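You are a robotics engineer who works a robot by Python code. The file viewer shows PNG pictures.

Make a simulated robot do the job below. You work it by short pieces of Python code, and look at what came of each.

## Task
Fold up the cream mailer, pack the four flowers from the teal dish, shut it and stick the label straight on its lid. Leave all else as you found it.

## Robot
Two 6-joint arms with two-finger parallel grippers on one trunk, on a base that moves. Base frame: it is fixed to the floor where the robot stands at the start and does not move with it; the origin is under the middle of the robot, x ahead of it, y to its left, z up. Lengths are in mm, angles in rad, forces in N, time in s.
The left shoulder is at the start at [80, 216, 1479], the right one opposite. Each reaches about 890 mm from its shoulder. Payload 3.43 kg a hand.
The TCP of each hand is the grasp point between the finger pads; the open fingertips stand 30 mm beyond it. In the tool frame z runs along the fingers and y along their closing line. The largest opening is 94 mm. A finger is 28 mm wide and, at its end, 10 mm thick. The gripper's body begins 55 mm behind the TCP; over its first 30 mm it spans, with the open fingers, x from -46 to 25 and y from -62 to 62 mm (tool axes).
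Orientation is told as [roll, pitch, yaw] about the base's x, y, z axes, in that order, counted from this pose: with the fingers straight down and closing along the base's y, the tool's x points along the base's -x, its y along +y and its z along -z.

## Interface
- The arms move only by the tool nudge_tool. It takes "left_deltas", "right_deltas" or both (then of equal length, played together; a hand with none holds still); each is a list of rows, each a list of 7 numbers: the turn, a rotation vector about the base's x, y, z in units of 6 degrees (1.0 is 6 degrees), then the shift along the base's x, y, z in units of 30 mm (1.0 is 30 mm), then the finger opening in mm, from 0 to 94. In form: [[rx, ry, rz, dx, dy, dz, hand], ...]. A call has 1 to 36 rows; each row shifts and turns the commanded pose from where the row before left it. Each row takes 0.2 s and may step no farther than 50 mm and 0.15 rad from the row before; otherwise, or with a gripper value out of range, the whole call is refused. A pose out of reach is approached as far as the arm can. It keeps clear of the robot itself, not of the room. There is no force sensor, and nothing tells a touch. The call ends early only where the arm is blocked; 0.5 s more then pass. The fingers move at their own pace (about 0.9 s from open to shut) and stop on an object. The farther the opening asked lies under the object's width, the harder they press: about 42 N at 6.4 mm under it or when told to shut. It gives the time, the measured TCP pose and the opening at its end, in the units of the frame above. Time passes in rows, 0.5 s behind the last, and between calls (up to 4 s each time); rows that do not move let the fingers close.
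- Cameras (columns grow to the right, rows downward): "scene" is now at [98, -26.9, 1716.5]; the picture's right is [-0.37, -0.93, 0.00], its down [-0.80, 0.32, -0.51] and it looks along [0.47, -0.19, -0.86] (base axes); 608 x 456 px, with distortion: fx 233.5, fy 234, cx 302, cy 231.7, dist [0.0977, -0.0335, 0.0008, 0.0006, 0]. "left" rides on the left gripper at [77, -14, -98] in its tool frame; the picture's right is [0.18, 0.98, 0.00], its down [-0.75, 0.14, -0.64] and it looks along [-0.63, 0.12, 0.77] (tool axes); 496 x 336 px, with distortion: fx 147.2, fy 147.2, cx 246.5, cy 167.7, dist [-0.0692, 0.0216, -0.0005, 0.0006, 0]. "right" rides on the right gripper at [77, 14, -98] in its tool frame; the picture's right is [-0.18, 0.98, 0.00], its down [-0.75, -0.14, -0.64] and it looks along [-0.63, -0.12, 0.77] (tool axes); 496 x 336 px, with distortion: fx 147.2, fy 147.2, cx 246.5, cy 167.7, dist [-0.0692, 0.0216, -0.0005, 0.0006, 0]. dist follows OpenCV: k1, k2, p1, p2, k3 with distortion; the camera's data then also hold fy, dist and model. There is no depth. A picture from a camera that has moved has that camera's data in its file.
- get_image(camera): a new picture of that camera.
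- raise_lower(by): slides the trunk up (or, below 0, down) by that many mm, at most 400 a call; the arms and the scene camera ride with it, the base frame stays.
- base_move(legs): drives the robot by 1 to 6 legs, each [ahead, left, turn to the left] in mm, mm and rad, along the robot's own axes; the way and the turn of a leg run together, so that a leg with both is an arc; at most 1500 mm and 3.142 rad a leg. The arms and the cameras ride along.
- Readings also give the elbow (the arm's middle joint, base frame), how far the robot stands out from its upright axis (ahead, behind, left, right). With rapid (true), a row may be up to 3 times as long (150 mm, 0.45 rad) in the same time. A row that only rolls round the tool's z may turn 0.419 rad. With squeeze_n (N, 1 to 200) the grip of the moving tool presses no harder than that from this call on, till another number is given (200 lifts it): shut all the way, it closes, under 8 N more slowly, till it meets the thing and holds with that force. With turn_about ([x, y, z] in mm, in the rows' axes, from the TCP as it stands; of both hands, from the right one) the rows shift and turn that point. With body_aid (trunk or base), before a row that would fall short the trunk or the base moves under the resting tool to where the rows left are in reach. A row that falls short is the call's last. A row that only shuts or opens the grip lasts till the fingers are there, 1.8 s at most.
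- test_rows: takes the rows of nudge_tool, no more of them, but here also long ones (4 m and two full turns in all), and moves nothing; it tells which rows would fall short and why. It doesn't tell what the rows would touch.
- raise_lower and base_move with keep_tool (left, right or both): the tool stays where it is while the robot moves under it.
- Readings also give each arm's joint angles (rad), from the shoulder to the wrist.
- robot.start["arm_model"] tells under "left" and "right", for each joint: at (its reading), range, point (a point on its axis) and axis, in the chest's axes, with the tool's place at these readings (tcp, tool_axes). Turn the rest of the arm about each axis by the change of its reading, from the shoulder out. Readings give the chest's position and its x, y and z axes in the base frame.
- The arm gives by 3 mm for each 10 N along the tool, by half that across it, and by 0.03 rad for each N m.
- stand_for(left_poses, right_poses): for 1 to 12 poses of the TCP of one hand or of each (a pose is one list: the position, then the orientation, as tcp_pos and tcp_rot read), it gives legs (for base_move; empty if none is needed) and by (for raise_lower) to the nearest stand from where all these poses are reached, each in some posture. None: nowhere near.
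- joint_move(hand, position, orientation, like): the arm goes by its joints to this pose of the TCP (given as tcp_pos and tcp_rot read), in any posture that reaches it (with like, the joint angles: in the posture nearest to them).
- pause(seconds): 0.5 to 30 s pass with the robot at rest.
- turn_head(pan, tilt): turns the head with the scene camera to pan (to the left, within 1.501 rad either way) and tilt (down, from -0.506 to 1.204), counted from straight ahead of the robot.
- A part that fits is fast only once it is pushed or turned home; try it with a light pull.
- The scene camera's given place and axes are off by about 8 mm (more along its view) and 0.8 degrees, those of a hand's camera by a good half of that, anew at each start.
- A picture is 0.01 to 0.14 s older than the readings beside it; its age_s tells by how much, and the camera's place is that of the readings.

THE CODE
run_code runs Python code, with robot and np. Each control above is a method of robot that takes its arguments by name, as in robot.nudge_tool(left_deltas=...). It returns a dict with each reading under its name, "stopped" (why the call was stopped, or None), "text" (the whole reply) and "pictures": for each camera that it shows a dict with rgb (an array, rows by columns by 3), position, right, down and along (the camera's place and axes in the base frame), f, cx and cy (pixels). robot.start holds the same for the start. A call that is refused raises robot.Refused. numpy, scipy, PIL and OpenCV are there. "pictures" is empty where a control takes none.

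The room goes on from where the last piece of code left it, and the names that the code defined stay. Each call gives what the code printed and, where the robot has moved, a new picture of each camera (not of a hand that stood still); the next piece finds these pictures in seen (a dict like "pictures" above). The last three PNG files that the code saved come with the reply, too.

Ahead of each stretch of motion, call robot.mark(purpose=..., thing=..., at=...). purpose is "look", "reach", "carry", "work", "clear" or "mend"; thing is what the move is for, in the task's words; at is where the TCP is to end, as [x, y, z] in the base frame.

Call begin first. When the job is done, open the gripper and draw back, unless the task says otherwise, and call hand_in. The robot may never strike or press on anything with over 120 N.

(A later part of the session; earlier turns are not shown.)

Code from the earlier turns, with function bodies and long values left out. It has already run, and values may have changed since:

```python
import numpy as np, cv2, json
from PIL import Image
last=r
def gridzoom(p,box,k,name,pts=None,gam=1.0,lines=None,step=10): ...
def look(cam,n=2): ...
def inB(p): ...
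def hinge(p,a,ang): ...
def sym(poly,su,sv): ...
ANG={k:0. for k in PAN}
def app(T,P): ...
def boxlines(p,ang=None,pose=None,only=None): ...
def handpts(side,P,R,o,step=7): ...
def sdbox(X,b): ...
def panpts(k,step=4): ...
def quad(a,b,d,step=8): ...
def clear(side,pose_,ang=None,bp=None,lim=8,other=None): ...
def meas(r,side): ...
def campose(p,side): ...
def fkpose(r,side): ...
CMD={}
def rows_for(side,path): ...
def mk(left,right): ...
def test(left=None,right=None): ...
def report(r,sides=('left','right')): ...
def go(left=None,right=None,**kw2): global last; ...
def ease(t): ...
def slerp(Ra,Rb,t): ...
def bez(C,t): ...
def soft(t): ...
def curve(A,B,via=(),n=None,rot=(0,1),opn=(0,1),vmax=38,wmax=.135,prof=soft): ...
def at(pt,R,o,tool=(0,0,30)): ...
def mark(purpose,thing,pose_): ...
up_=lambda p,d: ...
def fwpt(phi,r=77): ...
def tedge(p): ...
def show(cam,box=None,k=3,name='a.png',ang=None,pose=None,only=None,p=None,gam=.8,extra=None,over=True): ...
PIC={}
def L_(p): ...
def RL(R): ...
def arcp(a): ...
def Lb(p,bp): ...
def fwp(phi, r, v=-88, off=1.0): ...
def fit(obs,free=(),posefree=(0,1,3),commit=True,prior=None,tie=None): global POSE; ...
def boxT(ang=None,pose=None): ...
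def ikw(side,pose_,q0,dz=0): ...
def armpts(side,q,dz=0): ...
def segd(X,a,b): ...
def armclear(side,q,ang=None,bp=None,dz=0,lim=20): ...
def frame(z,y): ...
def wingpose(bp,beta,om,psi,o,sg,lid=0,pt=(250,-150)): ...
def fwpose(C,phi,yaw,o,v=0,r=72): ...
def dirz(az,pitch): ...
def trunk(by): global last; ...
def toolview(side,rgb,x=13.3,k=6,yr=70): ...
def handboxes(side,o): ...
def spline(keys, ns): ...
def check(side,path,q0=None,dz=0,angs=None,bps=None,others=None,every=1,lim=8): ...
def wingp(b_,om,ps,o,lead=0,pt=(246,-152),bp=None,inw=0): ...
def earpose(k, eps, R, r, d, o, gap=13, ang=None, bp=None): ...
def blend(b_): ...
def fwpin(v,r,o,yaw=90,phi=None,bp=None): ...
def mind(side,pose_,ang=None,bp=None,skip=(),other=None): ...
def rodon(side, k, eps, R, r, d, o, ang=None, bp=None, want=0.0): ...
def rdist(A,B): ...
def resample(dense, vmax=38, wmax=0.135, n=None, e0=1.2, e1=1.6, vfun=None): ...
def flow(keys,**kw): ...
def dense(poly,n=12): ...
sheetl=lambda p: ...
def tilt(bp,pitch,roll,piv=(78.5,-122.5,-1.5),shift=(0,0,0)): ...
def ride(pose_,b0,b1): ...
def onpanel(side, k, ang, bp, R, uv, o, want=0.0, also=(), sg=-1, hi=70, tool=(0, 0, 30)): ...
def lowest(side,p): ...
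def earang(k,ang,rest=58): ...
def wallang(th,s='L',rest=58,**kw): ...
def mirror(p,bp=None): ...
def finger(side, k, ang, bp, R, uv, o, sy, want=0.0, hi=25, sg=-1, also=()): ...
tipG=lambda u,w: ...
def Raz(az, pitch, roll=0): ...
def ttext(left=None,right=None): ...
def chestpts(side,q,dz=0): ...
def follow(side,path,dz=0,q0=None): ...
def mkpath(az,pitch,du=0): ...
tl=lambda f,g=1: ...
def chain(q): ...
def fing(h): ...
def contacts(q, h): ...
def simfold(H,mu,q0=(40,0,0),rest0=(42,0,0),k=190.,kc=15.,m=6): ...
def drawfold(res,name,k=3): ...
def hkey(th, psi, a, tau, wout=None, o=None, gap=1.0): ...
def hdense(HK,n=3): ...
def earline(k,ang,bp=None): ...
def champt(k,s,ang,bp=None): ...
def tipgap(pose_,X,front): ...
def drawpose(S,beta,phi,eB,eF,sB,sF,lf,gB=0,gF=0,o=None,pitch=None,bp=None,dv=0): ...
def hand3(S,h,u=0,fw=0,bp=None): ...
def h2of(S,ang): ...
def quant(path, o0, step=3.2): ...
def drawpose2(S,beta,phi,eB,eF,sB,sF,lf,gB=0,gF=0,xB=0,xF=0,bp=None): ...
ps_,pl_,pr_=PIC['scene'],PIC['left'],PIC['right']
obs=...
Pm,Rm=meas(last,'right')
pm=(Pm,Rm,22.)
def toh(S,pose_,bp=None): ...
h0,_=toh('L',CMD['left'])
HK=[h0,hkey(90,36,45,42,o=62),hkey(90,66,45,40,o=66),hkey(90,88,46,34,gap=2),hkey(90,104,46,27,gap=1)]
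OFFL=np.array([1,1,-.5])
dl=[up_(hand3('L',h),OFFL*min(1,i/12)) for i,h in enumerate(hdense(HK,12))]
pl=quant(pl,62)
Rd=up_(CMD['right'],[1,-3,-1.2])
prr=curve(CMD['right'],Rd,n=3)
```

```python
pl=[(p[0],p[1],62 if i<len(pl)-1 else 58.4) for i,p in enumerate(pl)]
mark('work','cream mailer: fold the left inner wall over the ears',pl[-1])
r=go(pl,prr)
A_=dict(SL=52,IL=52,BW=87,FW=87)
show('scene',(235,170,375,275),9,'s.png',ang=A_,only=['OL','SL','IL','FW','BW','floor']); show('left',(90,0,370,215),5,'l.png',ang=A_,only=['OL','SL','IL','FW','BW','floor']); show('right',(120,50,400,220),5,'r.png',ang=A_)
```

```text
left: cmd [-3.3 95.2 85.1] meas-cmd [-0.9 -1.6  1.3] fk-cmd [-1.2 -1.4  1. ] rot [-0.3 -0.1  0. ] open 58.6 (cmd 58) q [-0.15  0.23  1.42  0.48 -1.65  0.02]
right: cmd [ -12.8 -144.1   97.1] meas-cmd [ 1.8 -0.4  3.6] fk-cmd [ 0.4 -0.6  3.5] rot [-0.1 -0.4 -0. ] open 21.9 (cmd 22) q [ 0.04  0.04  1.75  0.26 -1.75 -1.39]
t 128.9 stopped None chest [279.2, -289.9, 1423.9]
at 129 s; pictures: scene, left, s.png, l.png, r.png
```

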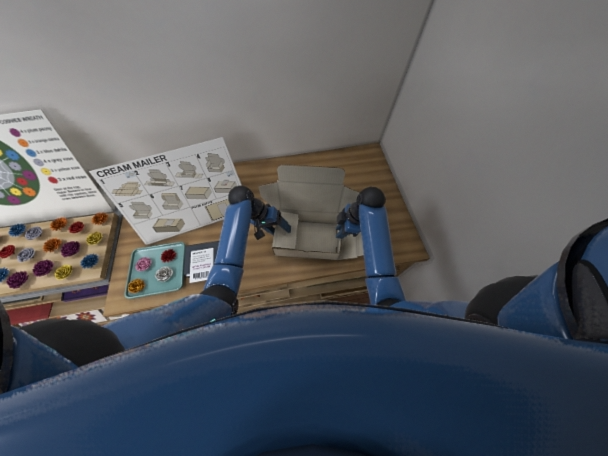

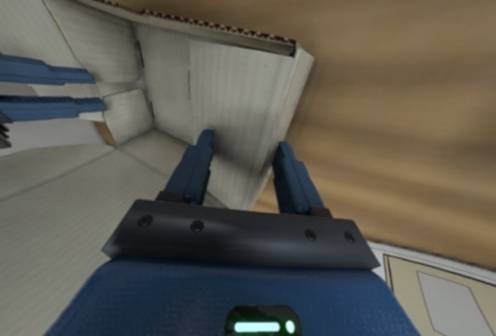

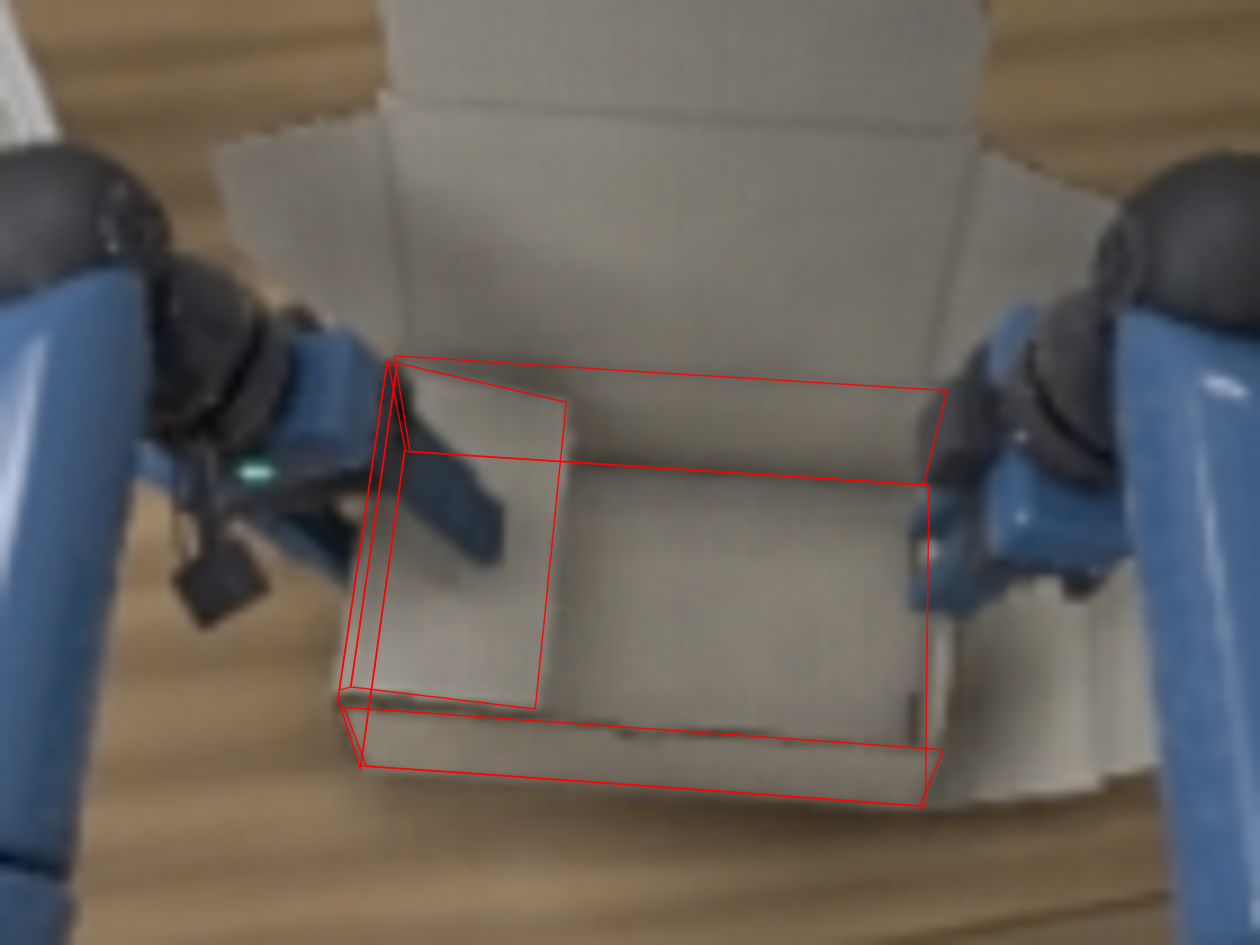

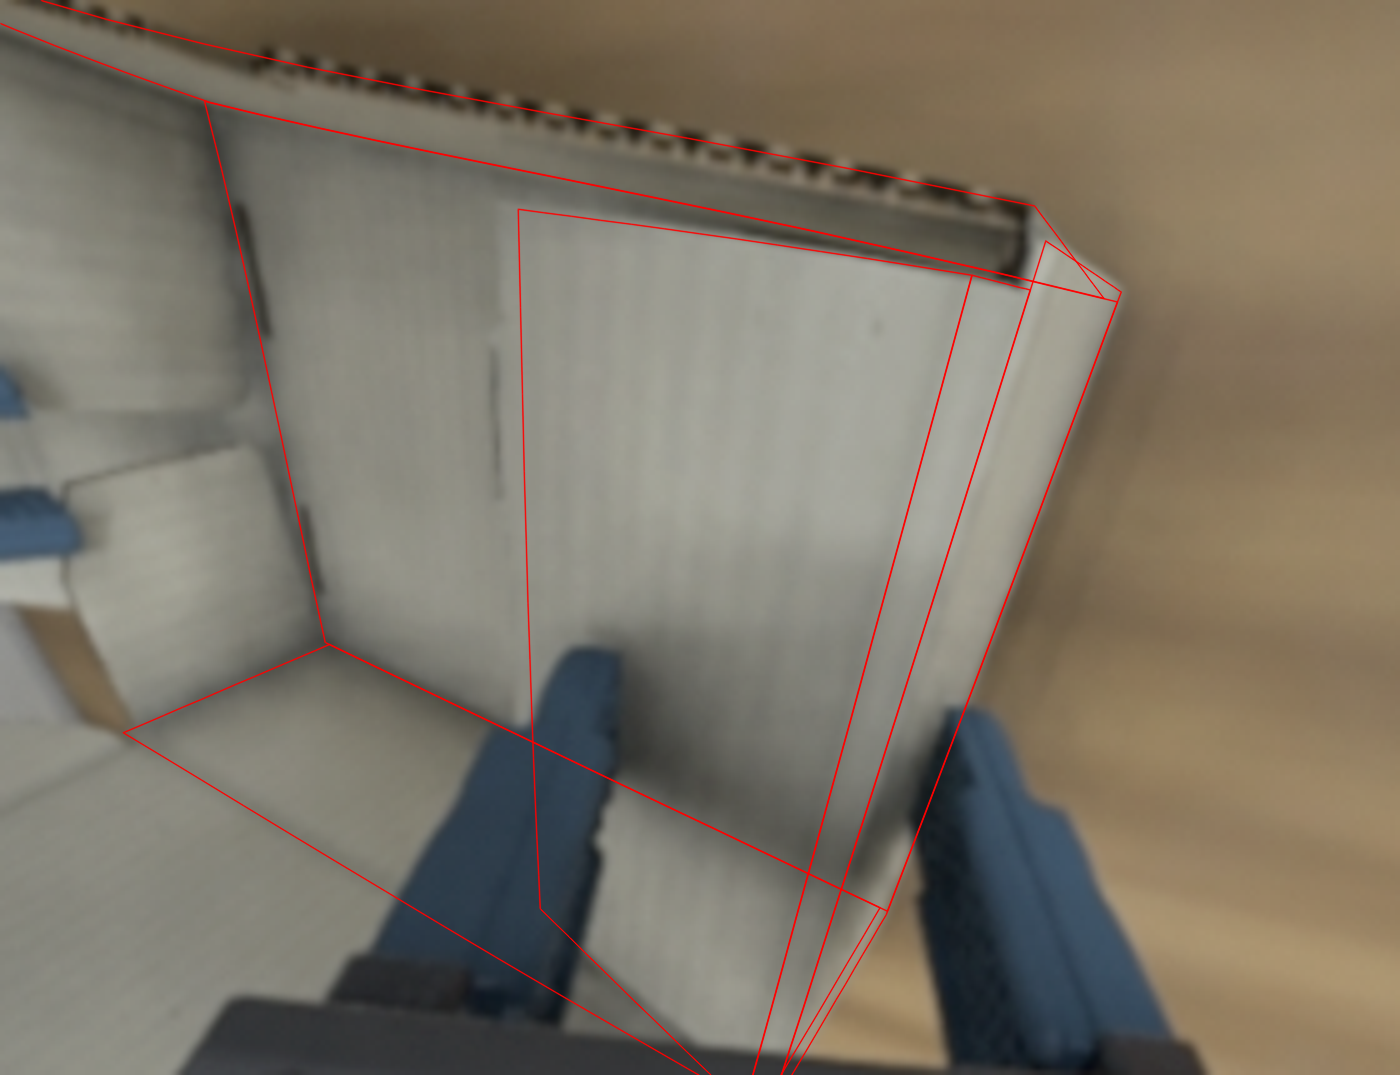

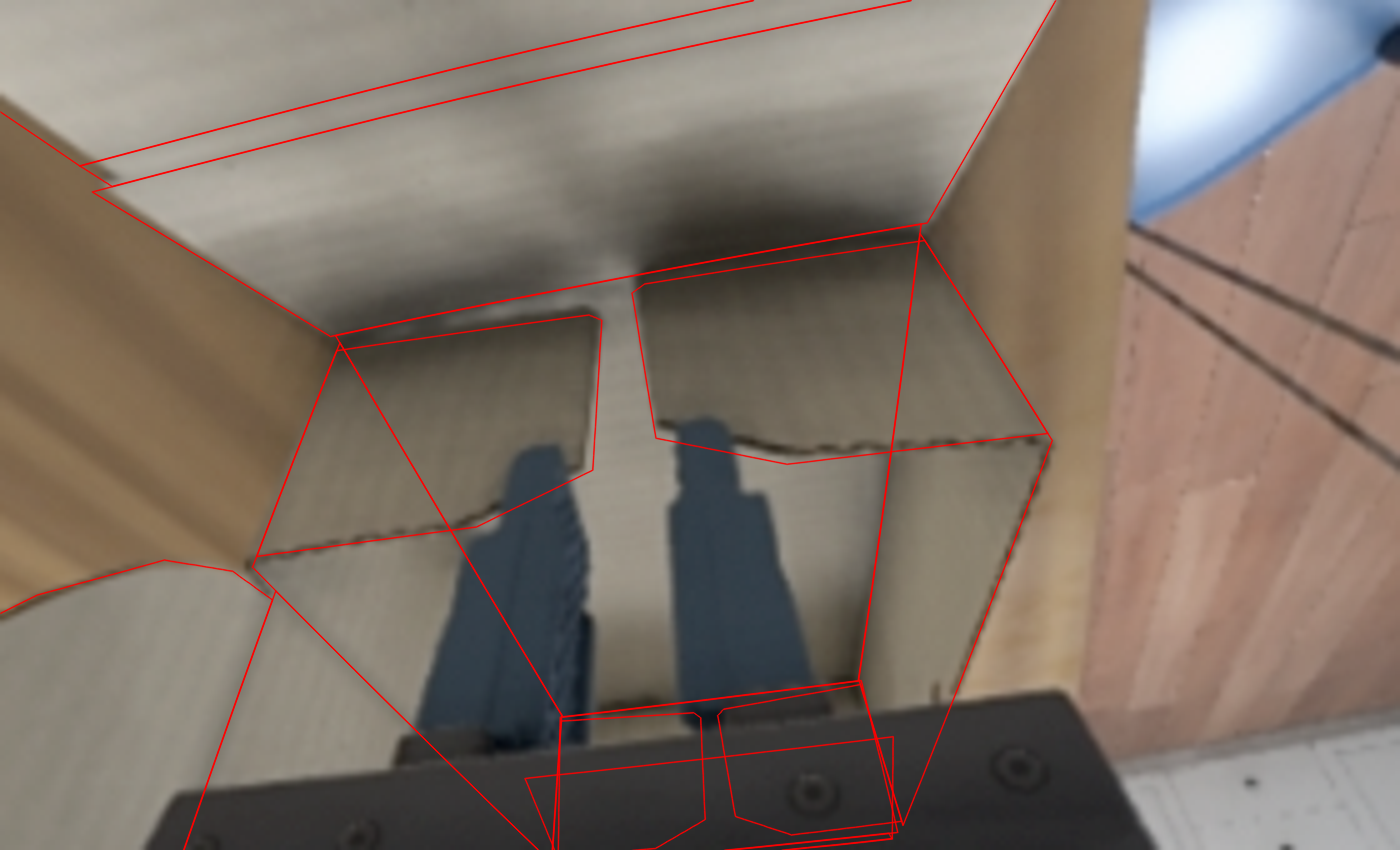

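```python
h0,_=toh('L',up_(CMD['left'],-OFFL))
HK=[h0,hkey(90,122,47,18,gap=1),hkey(90,140,48,11,gap=1.5),hkey(90,157,50,5,gap=2.5),hkey(90,170,53,0,gap=3.2)]
print(np.array(HK).round(1))
dl=[up_(hand3('L',h),OFFL) for h in hdense(HK,12)]; dl[0]=tuple(CMD['left'])
pl=resample(dl,n=9,e0=.8,e1=1.2,vmax=6,wmax=.08); pl=quant(pl,58.4); print([round(p[2],1) for p in pl])
check('left',pl,every=4,others=CMD['right'],lim=6,angs={'OL':-20})
mark('work','cream mailer: fold the left inner wall down inside',pl[-1])
r=go(pl)
A_=dict(SL=85,IL=85,BW=87,FW=87)
show('scene',(235,170,375,275),9,'s.png',ang=A_,over=False); show('left',(90,0,370,215),5,'l.png',ang=A_,only=['OL','SL','IL','FW','BW','floor']); show('right',(120,50,400,220),5,'r.png',ang=A_,over=False)
```

```text
[[50.  72.9 27.  58.4]
 [46.1 58.1 18.  50.5]
 [37.7 45.1 11.  41. ]
 [26.8 34.7  5.  30.4]
 [16.7 27.5  0.  20.9]]
[58.4, 54.1, 50.7, 46.6, 41.6, 36.0, 30.0, 30.0, 20.9]
l 0 [-3. 94. 84.] o58 q [-0.16  0.24  1.41  0.44 -1.65  0.03]  dq0.04 FEL:f+=6 BEL:f+=6
l 4 [-3. 94. 70.] o42 q [-0.27  0.25  1.41  0.2  -1.63  0.12]  dq0.06 FEL:f+=5 BEL:f+=5
l 8 [-3. 99. 56.] o21 q [-0.35  0.26  1.35  0.   -1.62  0.18]  dq0.02 FEL:f+b=4 BEL:f+b=4
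left: cmd [-3.1 99.3 56.3] meas-cmd [-0.3 -1.2  3.5] fk-cmd [-0.4 -2.5  3.7] rot [-1.2  0.2  0. ] open 22.4 (cmd 21) q [-0.34  0.26  1.37  0.02 -1.63  0.17]
right: cmd [ -12.8 -144.1   97.1] meas-cmd [ 2.1 -0.9  3.3] fk-cmd [ 0.5 -0.8  3.2] rot [-0.1 -0.3  0.1] open 22.1 (cmd 22) q [ 0.04  0.04  1.75  0.26 -1.75 -1.39]
t 131.5 stopped None chest [279.1, -290.4, 1423.9]
at 132 s; pictures: scene, left, s.png, l.png, r.png
```

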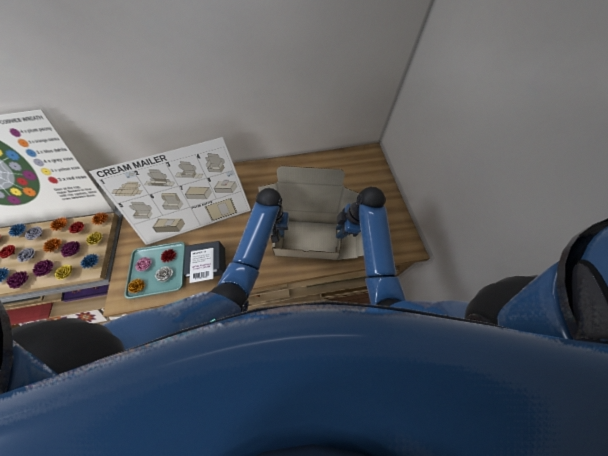

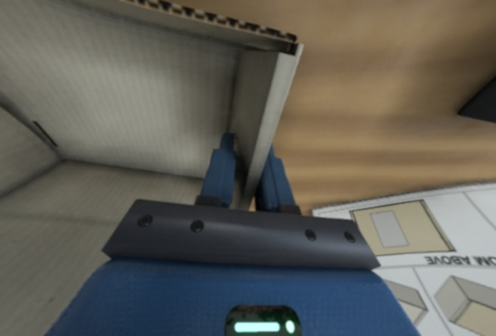

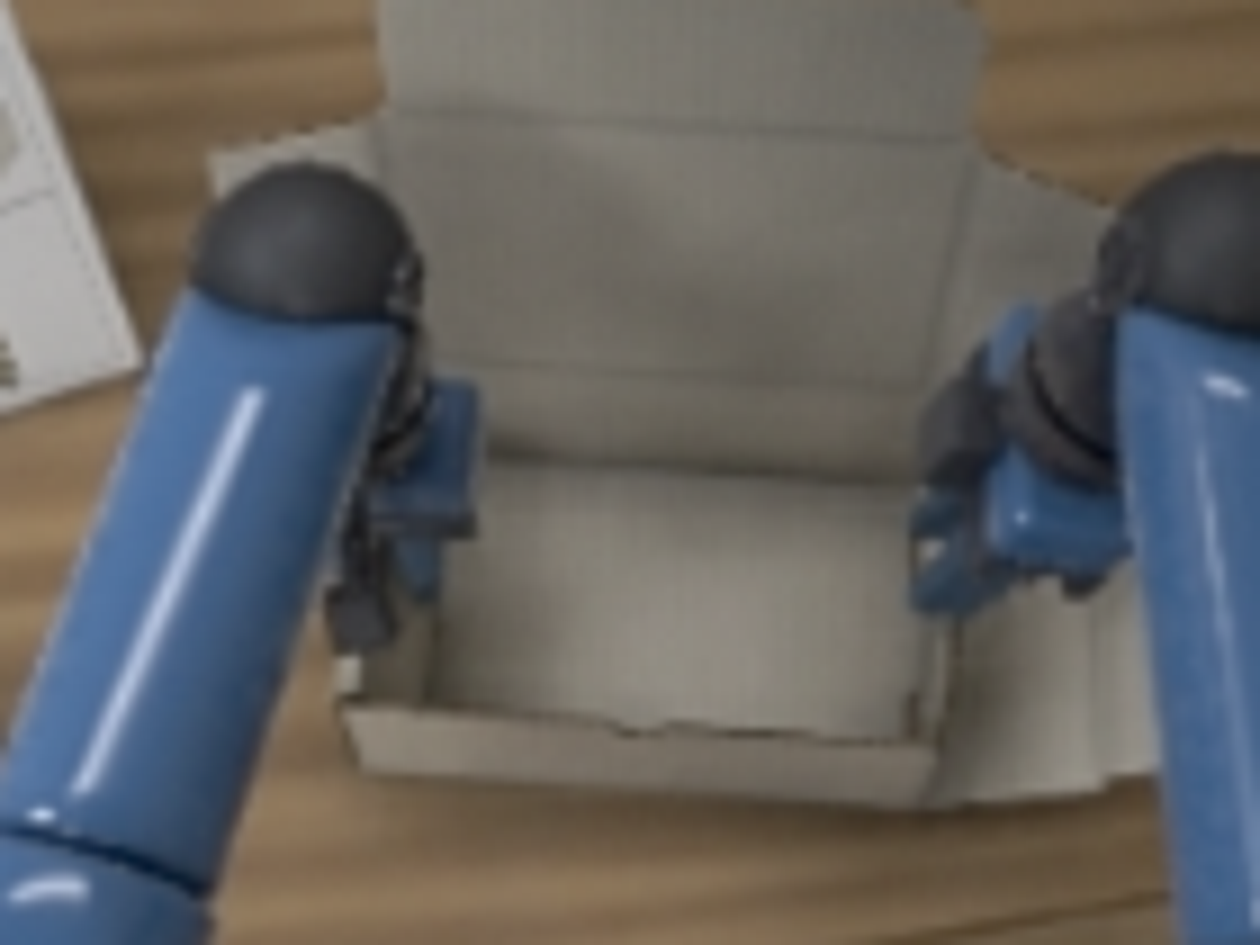

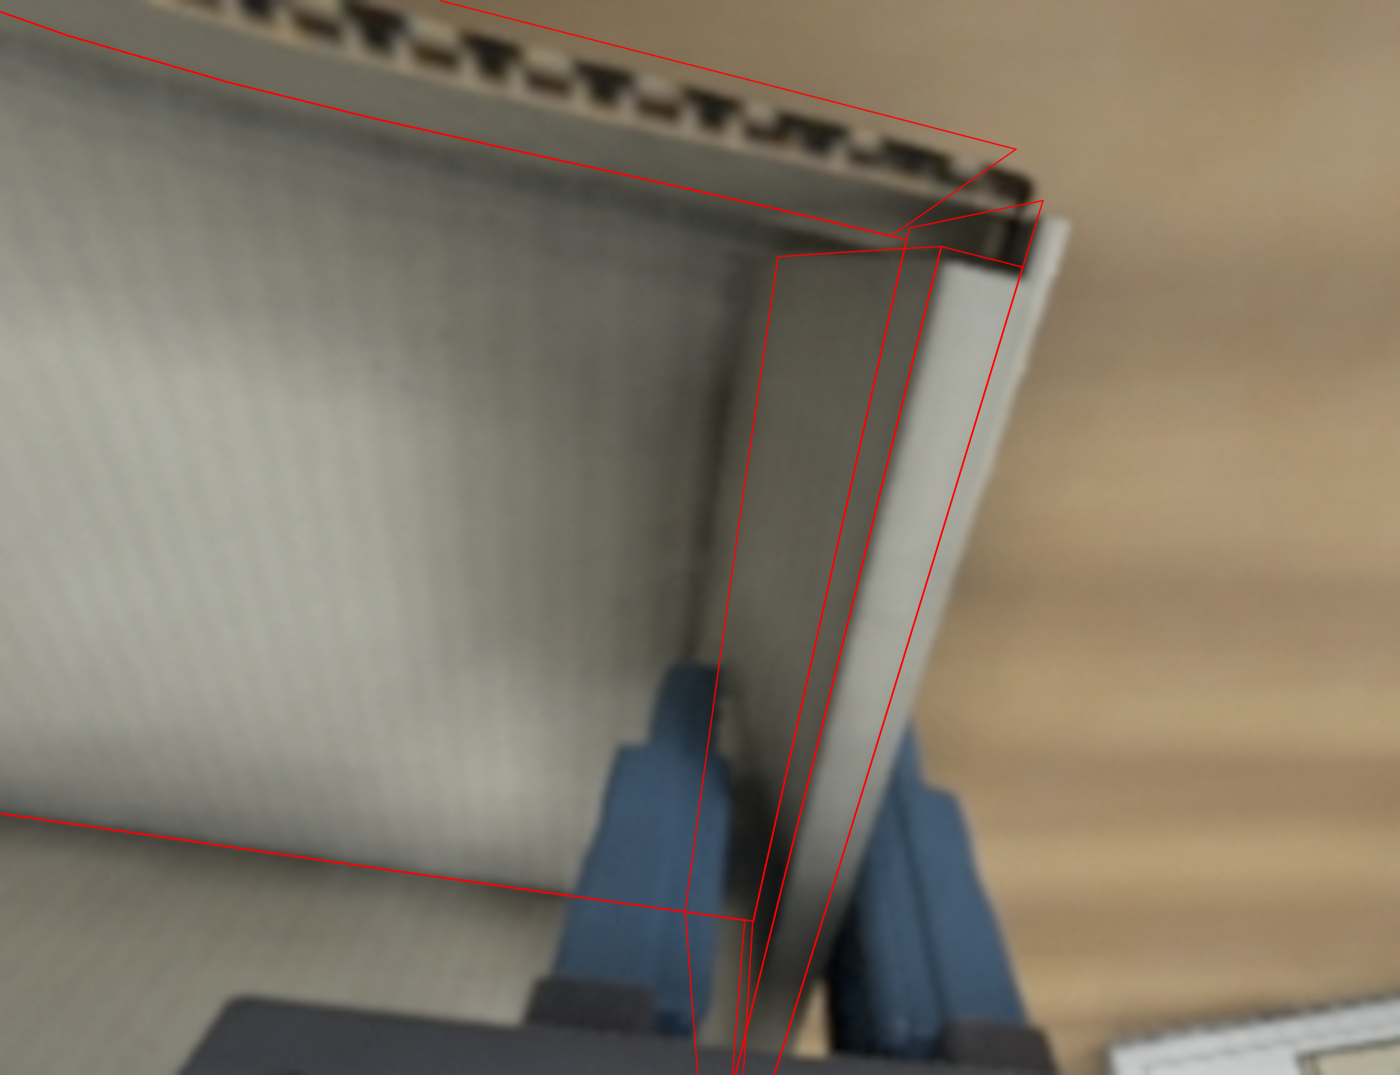

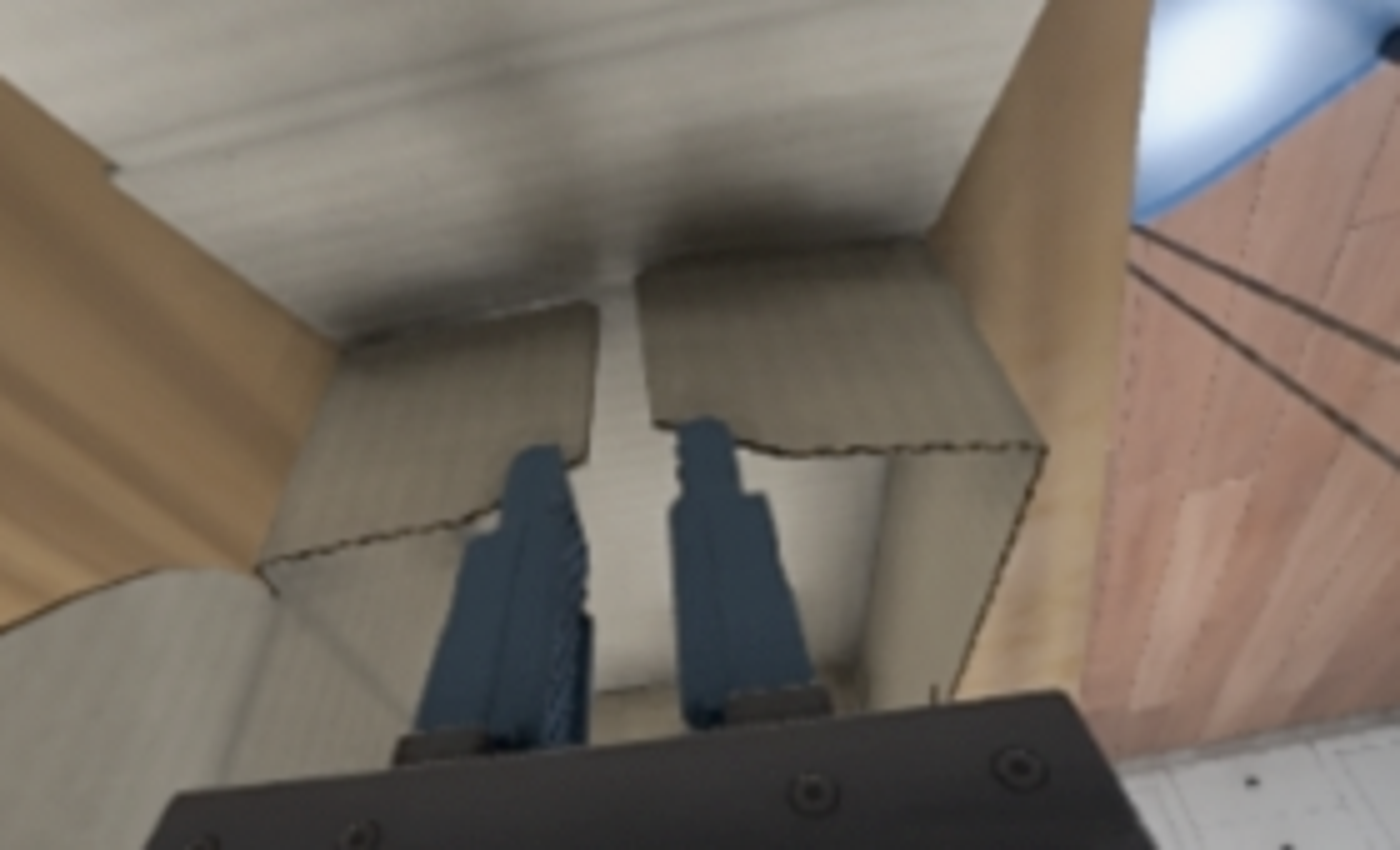

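```python
print(last['text'][:1500])
pl_=PIC['left']; pr_=PIC['right']; ps_=PIC['scene']
ANG.update(OL=90,SL=85,IL=82,FW=89.5,BW=88,FER=84,BER=88)
obs=[(pl_,(90,0),5,[('OL',(-80,201.5,-1.5),(1068,222)),('OL',((-80,201.5,-1.5),(80,201.5,-1.5)),(912,715)),('SL',((-76,208,-1.5),(76,208,-1.5)),(860,600)),('FW',((-155.5,-120),(-155.5,120)),(600,85)),('floor',((78.5,-120),(78.5,120)),(300,860)),('floor',((-78.5,-120),(-78.5,120)),(400,150)),('IL',((-72.6,283.5,-1.5),(72.6,283.5,-1.5)),(712,500))]),
 (ps_,(235,170),9,[('FW',(-155.5,120),(341,701)),('FW',(-155.5,-120),(940,744)),('floor',((-78.5,-120,-1.5),(-78.5,120,-1.5)),(650,789)),('floor',((78.5,-120),(78.5,120)),(700,470))]),
 (pr_,(120,50),5,[('FER',(-153.5,-120),(1043,450)),('BER',(153.5,-120),(260,567)),('FER',(-138.5,-194.5),(653,423)),('BER',(138.5,-194.5),(586,461))])]
_=fit(obs,free=['BW','FW','FER','BER','IL'])
print(toh('L',(*meas(last,'left'),22.4)),toh('L',CMD['left']))
im=toolview('left',pl_['rgb'],x=13.3,k=8,yr=40); Image.fromarray(im).save('t.png')
```

```text
t: 131.5
left_tcp_pos: [728.4, -58.7, 860.6]
left_tcp_rot: [-0.021, 0.002, 0.184]
left_opening: 22.4
left_joint angles: [-0.34, 0.258, 0.0, 1.372, 0.023, -1.628, 0.173]
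left_elbow: [410.1, -58.0, 1085.1]
right_tcp_pos: [773.9, -297.6, 901.2]
right_tcp_rot: [-0.006, -0.261, 1.758]
right_opening: 22.1
right_joint angles: [0.035, 0.045, 0.0, 1.751, 0.262, -1.752, -1.388]
right_elbow: [479.3, -450.3, 1065.5]
left joints allow a turn about the tool's z of: [3.142, -2.793]
trunk travel left (down, up): [-756.0, 84.0]
robot x, y, heading: [279.6, -292.3, 0.351]
stands out: [549.0, 376.0, 347.0, 368.0]
chest position: [279.1, -290.4, 1423.9]
chest axes: [[0.9391, 0.3436, 0.0013], [-0.3436, 0.9391, 0.0001], [-0.0012, -0.0006, 1.0]]
head pan, tilt: [-0.099, 1.101]
pose [ -7.6 -17.7   0.   -2.1   0.    0. ] {'BW': 86.7, 'FW': 88.3, 'FER': 84.1, 'BER': 88.4, 'IL': 81.3} res [ 0.3  0.4 -0.8  1.2  0.5  0.6  2.1  0.   0.   0.1  0.   0.2 -0.3 -0.
 -0.6 -2.4 -0.8 -1.9 -0.9  0.   0.4 -0.1 -0.  -0.   0.   0.  -0. ]
(array([19.01127093, 30.76057598,  1.2035371 , 22.4       ]), np.float64(-0.18844058896194493)) (array([1.63758831e+01, 2.70453496e+01, 6.16134743e-17, 2.08634267e+01]), np.float64(0.0952181936603278))
at 132 s; pictures: t.png
```

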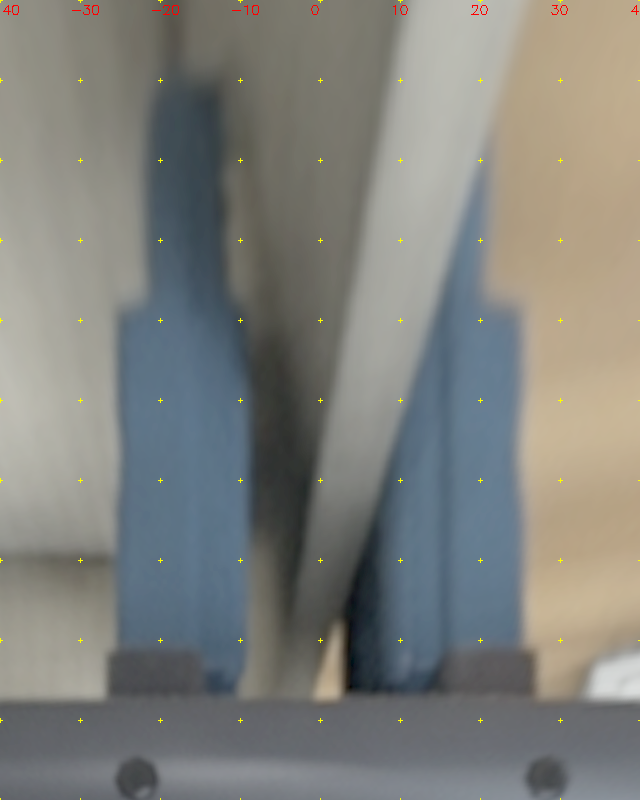

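```python
Lc=CMD['left']; Lq=(Lc[0]+[0,3,0],Lc[1],0)
pl=[(Lc[0]+[0,1.2,0],Lc[1],16),(Lc[0]+[0,2.4,0],Lc[1],11),Lq,Lq]
mark('work','cream mailer: press the left tabs into their slots',Lq)
r=go(pl,squeeze_n=30); print(r['text'][:200], [l for l in r['text'].split('\n') if 'click' in l.lower() or 'sound' in l.lower() or 'hear' in l.lower()])
A_=dict(SL=90,IL=90)
show('scene',(235,170,375,275),9,'s.png',ang=A_,over=False); show('left',(90,0,370,215),5,'l.png',ang=A_,only=['OL','SL','IL','FW','BW','floor']); show('right',(120,50,400,220),5,'r.png',ang=A_,over=False)
```

```text
left: cmd [ -3.1 102.3  56.3] meas-cmd [-0.3 -2.4  4.8] fk-cmd [-0.1 -2.5  4.1] rot [-1.8  0.1  0.1] open 18.2 (cmd 0) q [-0.33  0.26  1.38  0.04 -1.63  0.16]
right: cmd [ -12.8 -144.1   97.1] meas-cmd [ 2.1 -0.5  3.4] fk-cmd [ 1.5 -0.2  4.1] rot [-0.1 -0.3  0.1] open 22.1 (cmd 22) q [ 0.04  0.05  1.75  0.26 -1.75 -1.39]
t 132.8 stopped None chest [279.0, -290.3, 1423.9]
t: 132.8
left_tcp_pos: [728.0, -56.9, 861.9]
left_tcp_rot: [-0.032, 0.0, 0.185]
left_opening: 18.2
left_joint angles: [-0.328, 0.255, 0.0, 1.377, 0.035, -1.627, 0.164]
left_elbow: [405.6, -55.2, 1082. []
at 133 s; pictures: scene, left, s.png, l.png, r.png
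```

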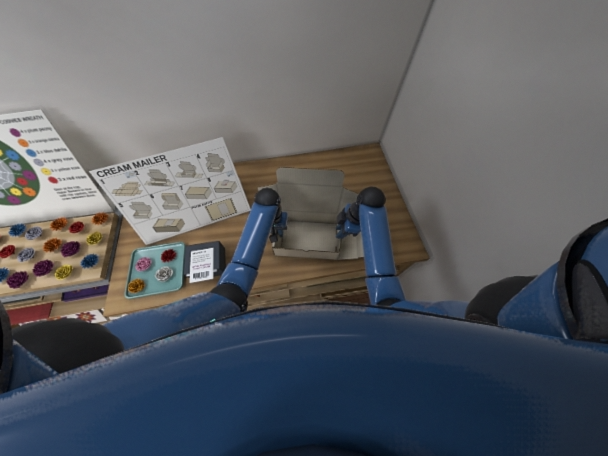

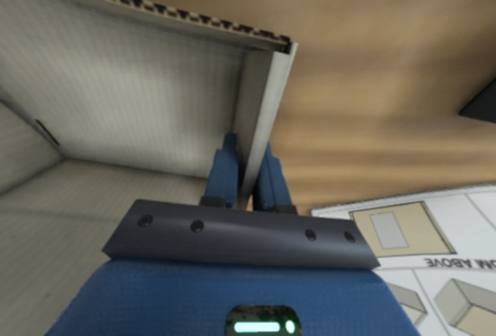

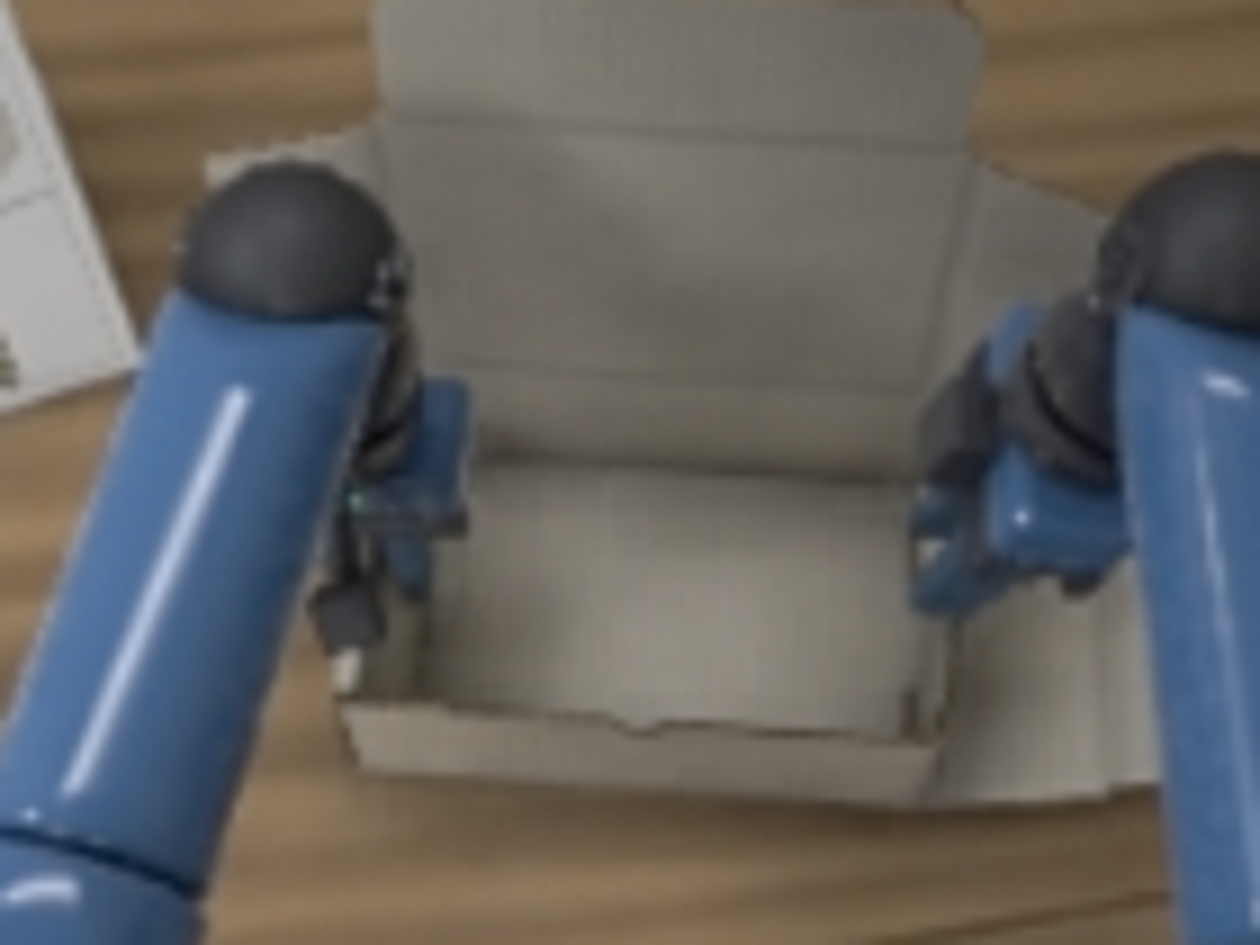

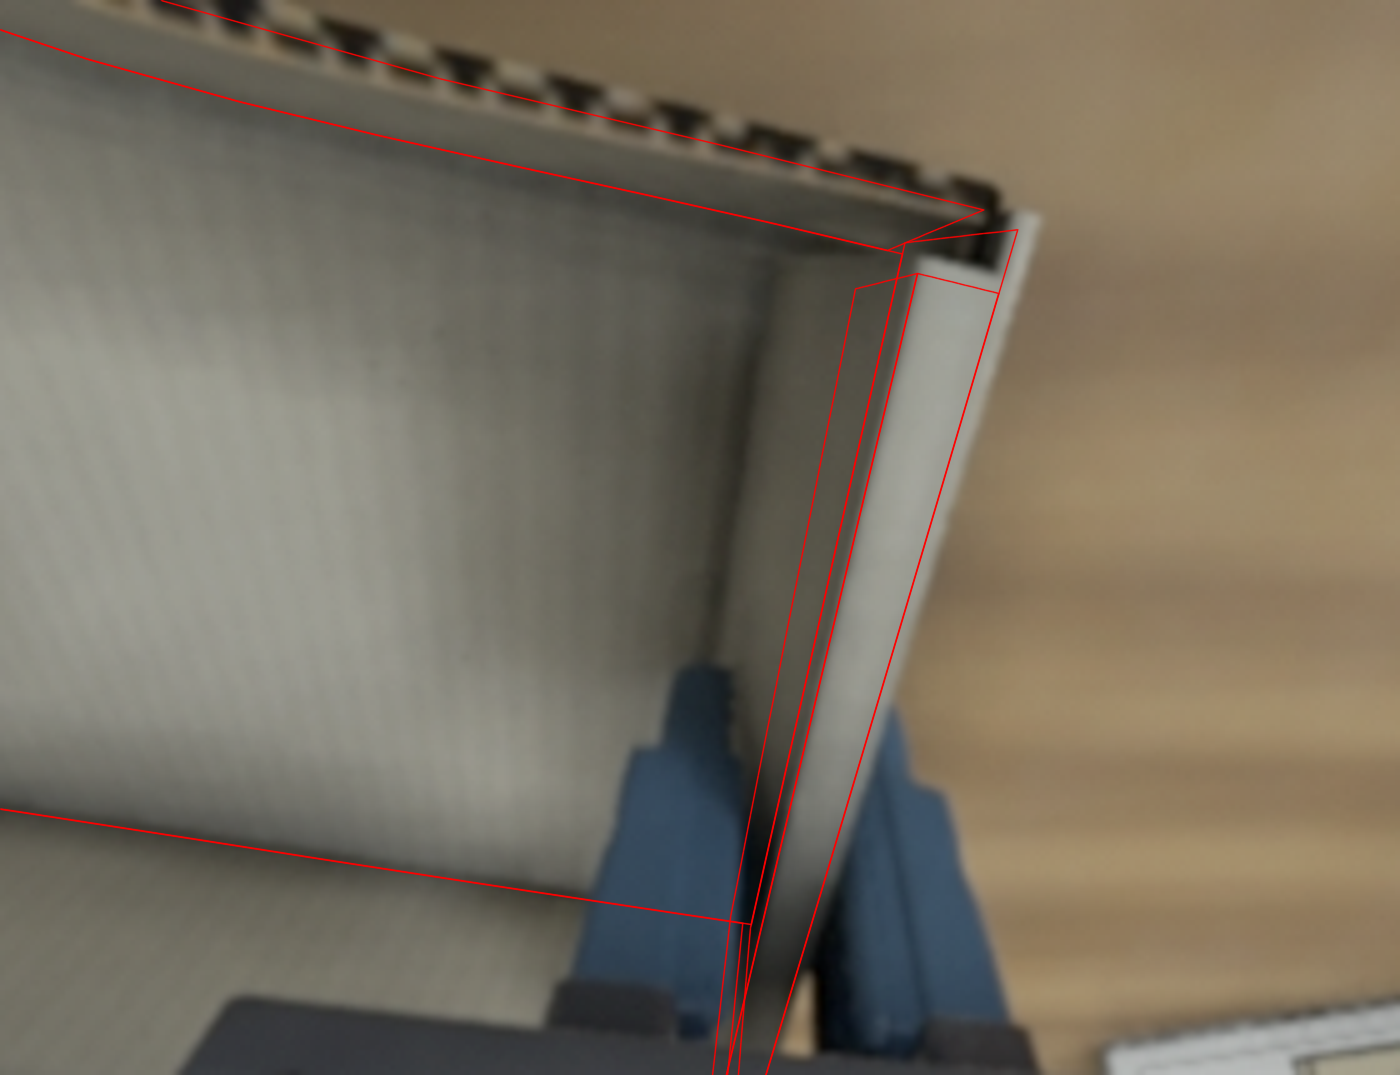

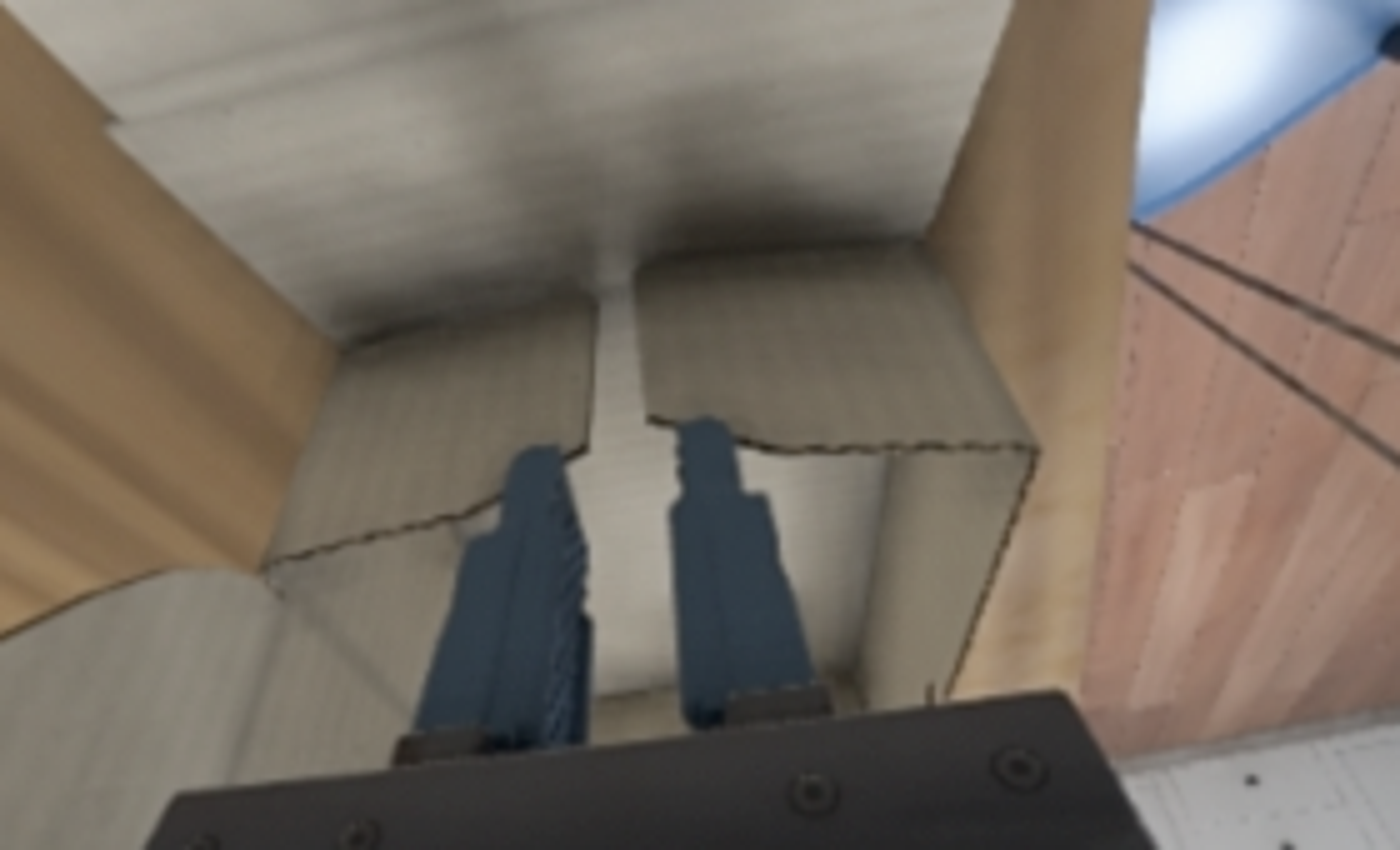

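```python
p=look('left',4); gridzoom(p,(200,30,310,190),8,'l.png',gam=.6)
pr_=look('right',4); gridzoom(pr_,(0,0,496,230),3,'r.png',gam=.7,lines=boxlines(pr_,dict(OR=28,FW=90,BW=89,FER=81,BER=84,IL=78,SL=90),None,['OR','IR','FER','BER','IL']))
ps_=look('scene',4); gridzoom(ps_,(262,215,302,262),24,'s.png',gam=.6)
```

```text
at 133 s; pictures: l.png, r.png, s.png
```

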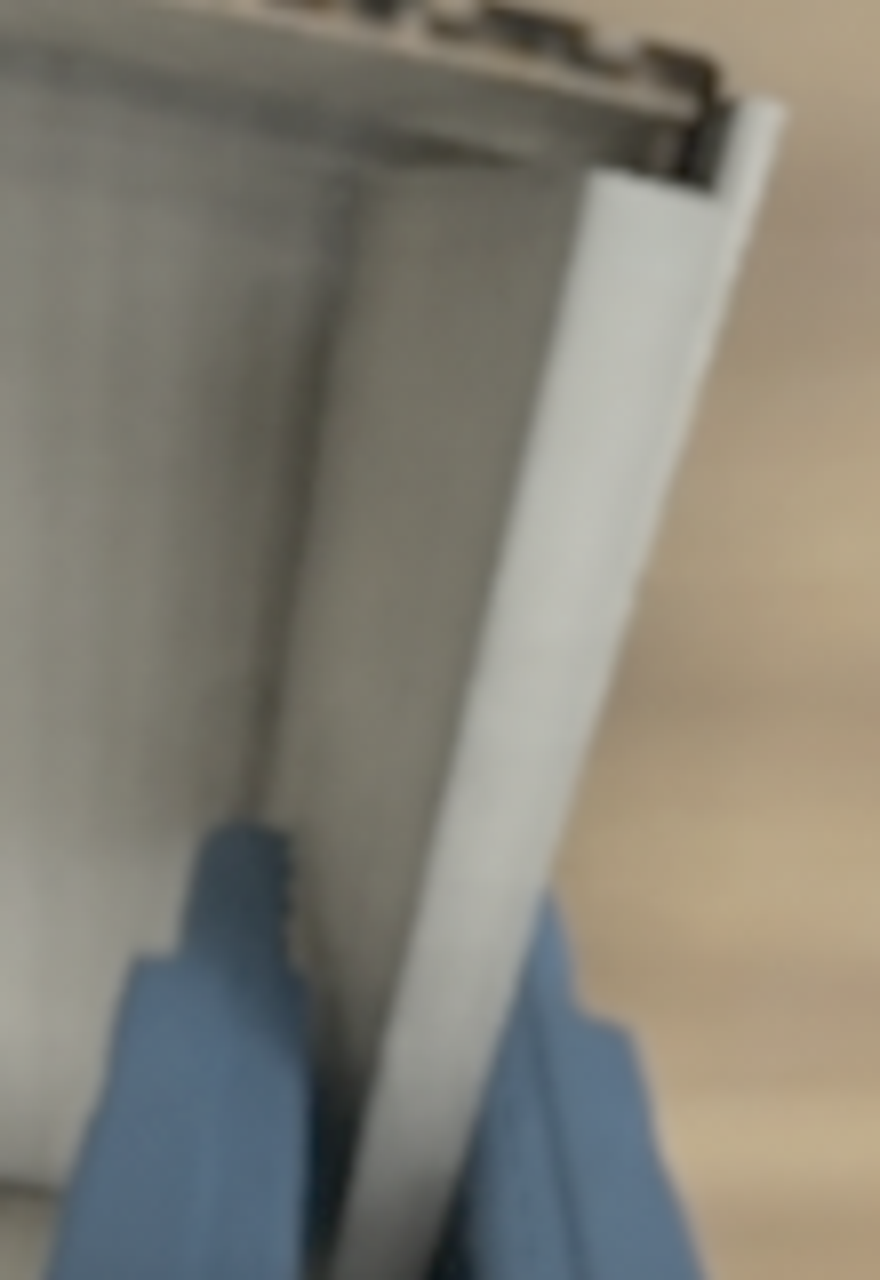

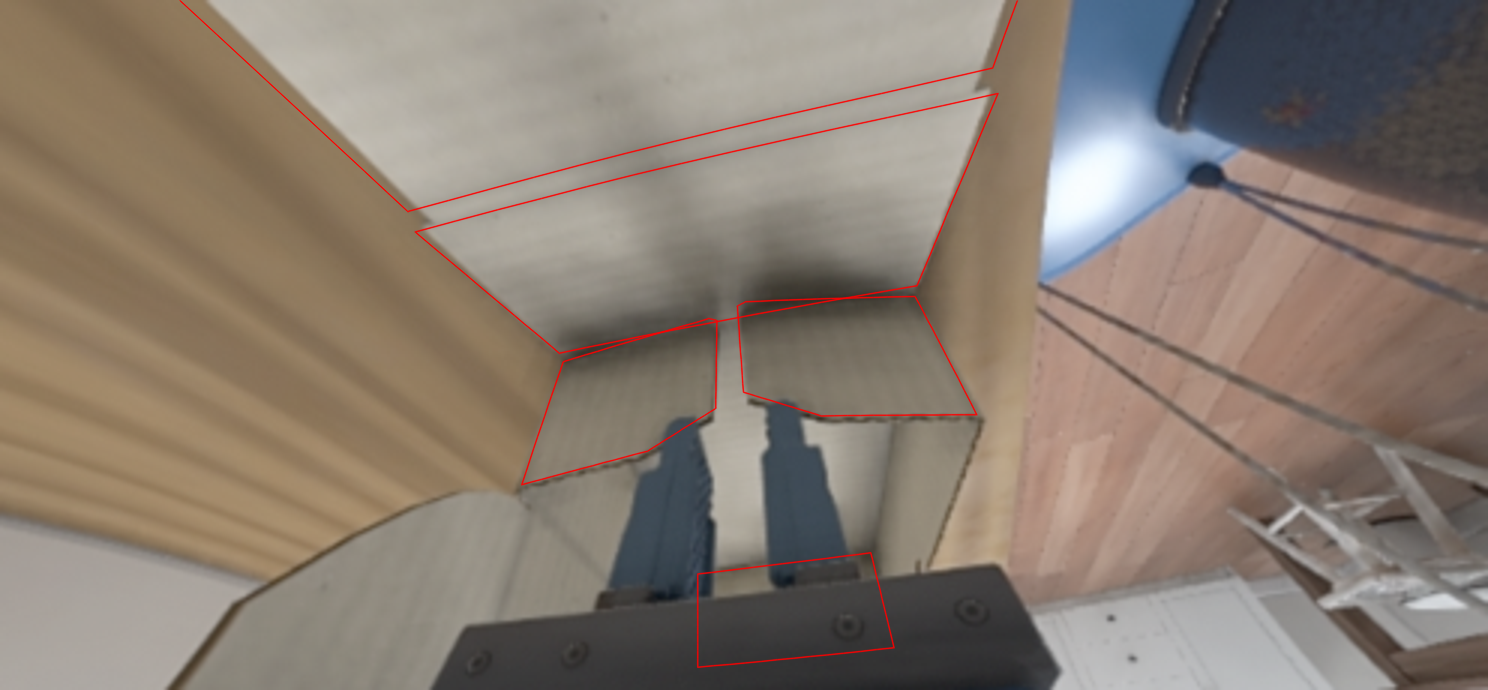

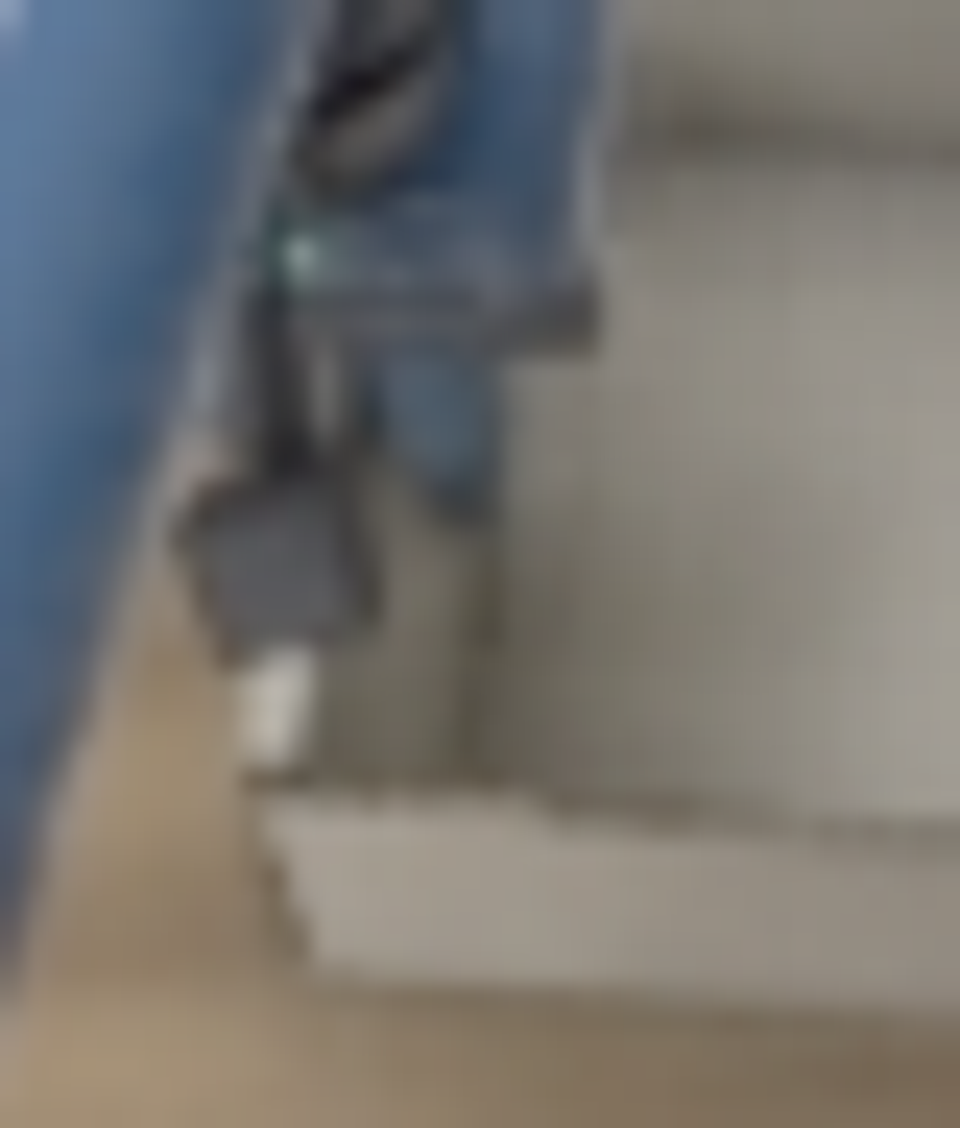

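```python
Rv=CMD['left'][1]; u_=CMD['left'][0][0]
P=lambda v,w,o:(np.array([u_,v,w]),Rv,o)
pl=[P(99,58.5,26),P(95.5,56,34),P(95,47,34),P(95,39,34),P(95,36,34),P(98,36,27),P(101,36.5,20),P(103,37,0),P(103,37,0),P(103,37,0)]
print(clear('left',pl[4],{'IL':74},lim=8))
mark('work','cream mailer: press the left inner wall out at its foot',pl[-1])
r=go(pl,squeeze_n=42)
A_=dict(SL=90,IL=90)
show('scene',(235,170,375,275),9,'s.png',ang=A_,over=False); show('left',(90,0,370,215),5,'l.png',ang=A_,only=['OL','SL','IL','FW','BW','floor']); show('right',(120,50,400,220),5,'r.png',ang=A_,over=False)
```

```text
{'floor': ('f-', 6.0), 'FEL': ('f+b', 5.8), 'BEL': ('f+b', 5.9), 'OL': ('f+b', 4.6), 'SL': ('f+b', 4.6), 'IL': ('f-', -4.2)}
left: cmd [ -3.1 103.   37. ] meas-cmd [-0.7 -1.2 -0.4] fk-cmd [-1.2 -2.7 -0.4] rot [ 0.1 -0.   0.1] open 12.6 (cmd 0) q [-0.34  0.26  1.3   0.   -1.56  0.18]
right: cmd [ -12.8 -144.1   97.1] meas-cmd [ 0.6 -1.   3.4] fk-cmd [ 1.4 -0.7  3.6] rot [ 0.1 -0.2  0. ] open 22.3 (cmd 22) q [ 0.04  0.05  1.75  0.26 -1.75 -1.39]
t 134.8 stopped None chest [279.4, -290.8, 1423.6]
at 135 s; pictures: scene, left, s.png, l.png, r.png
```

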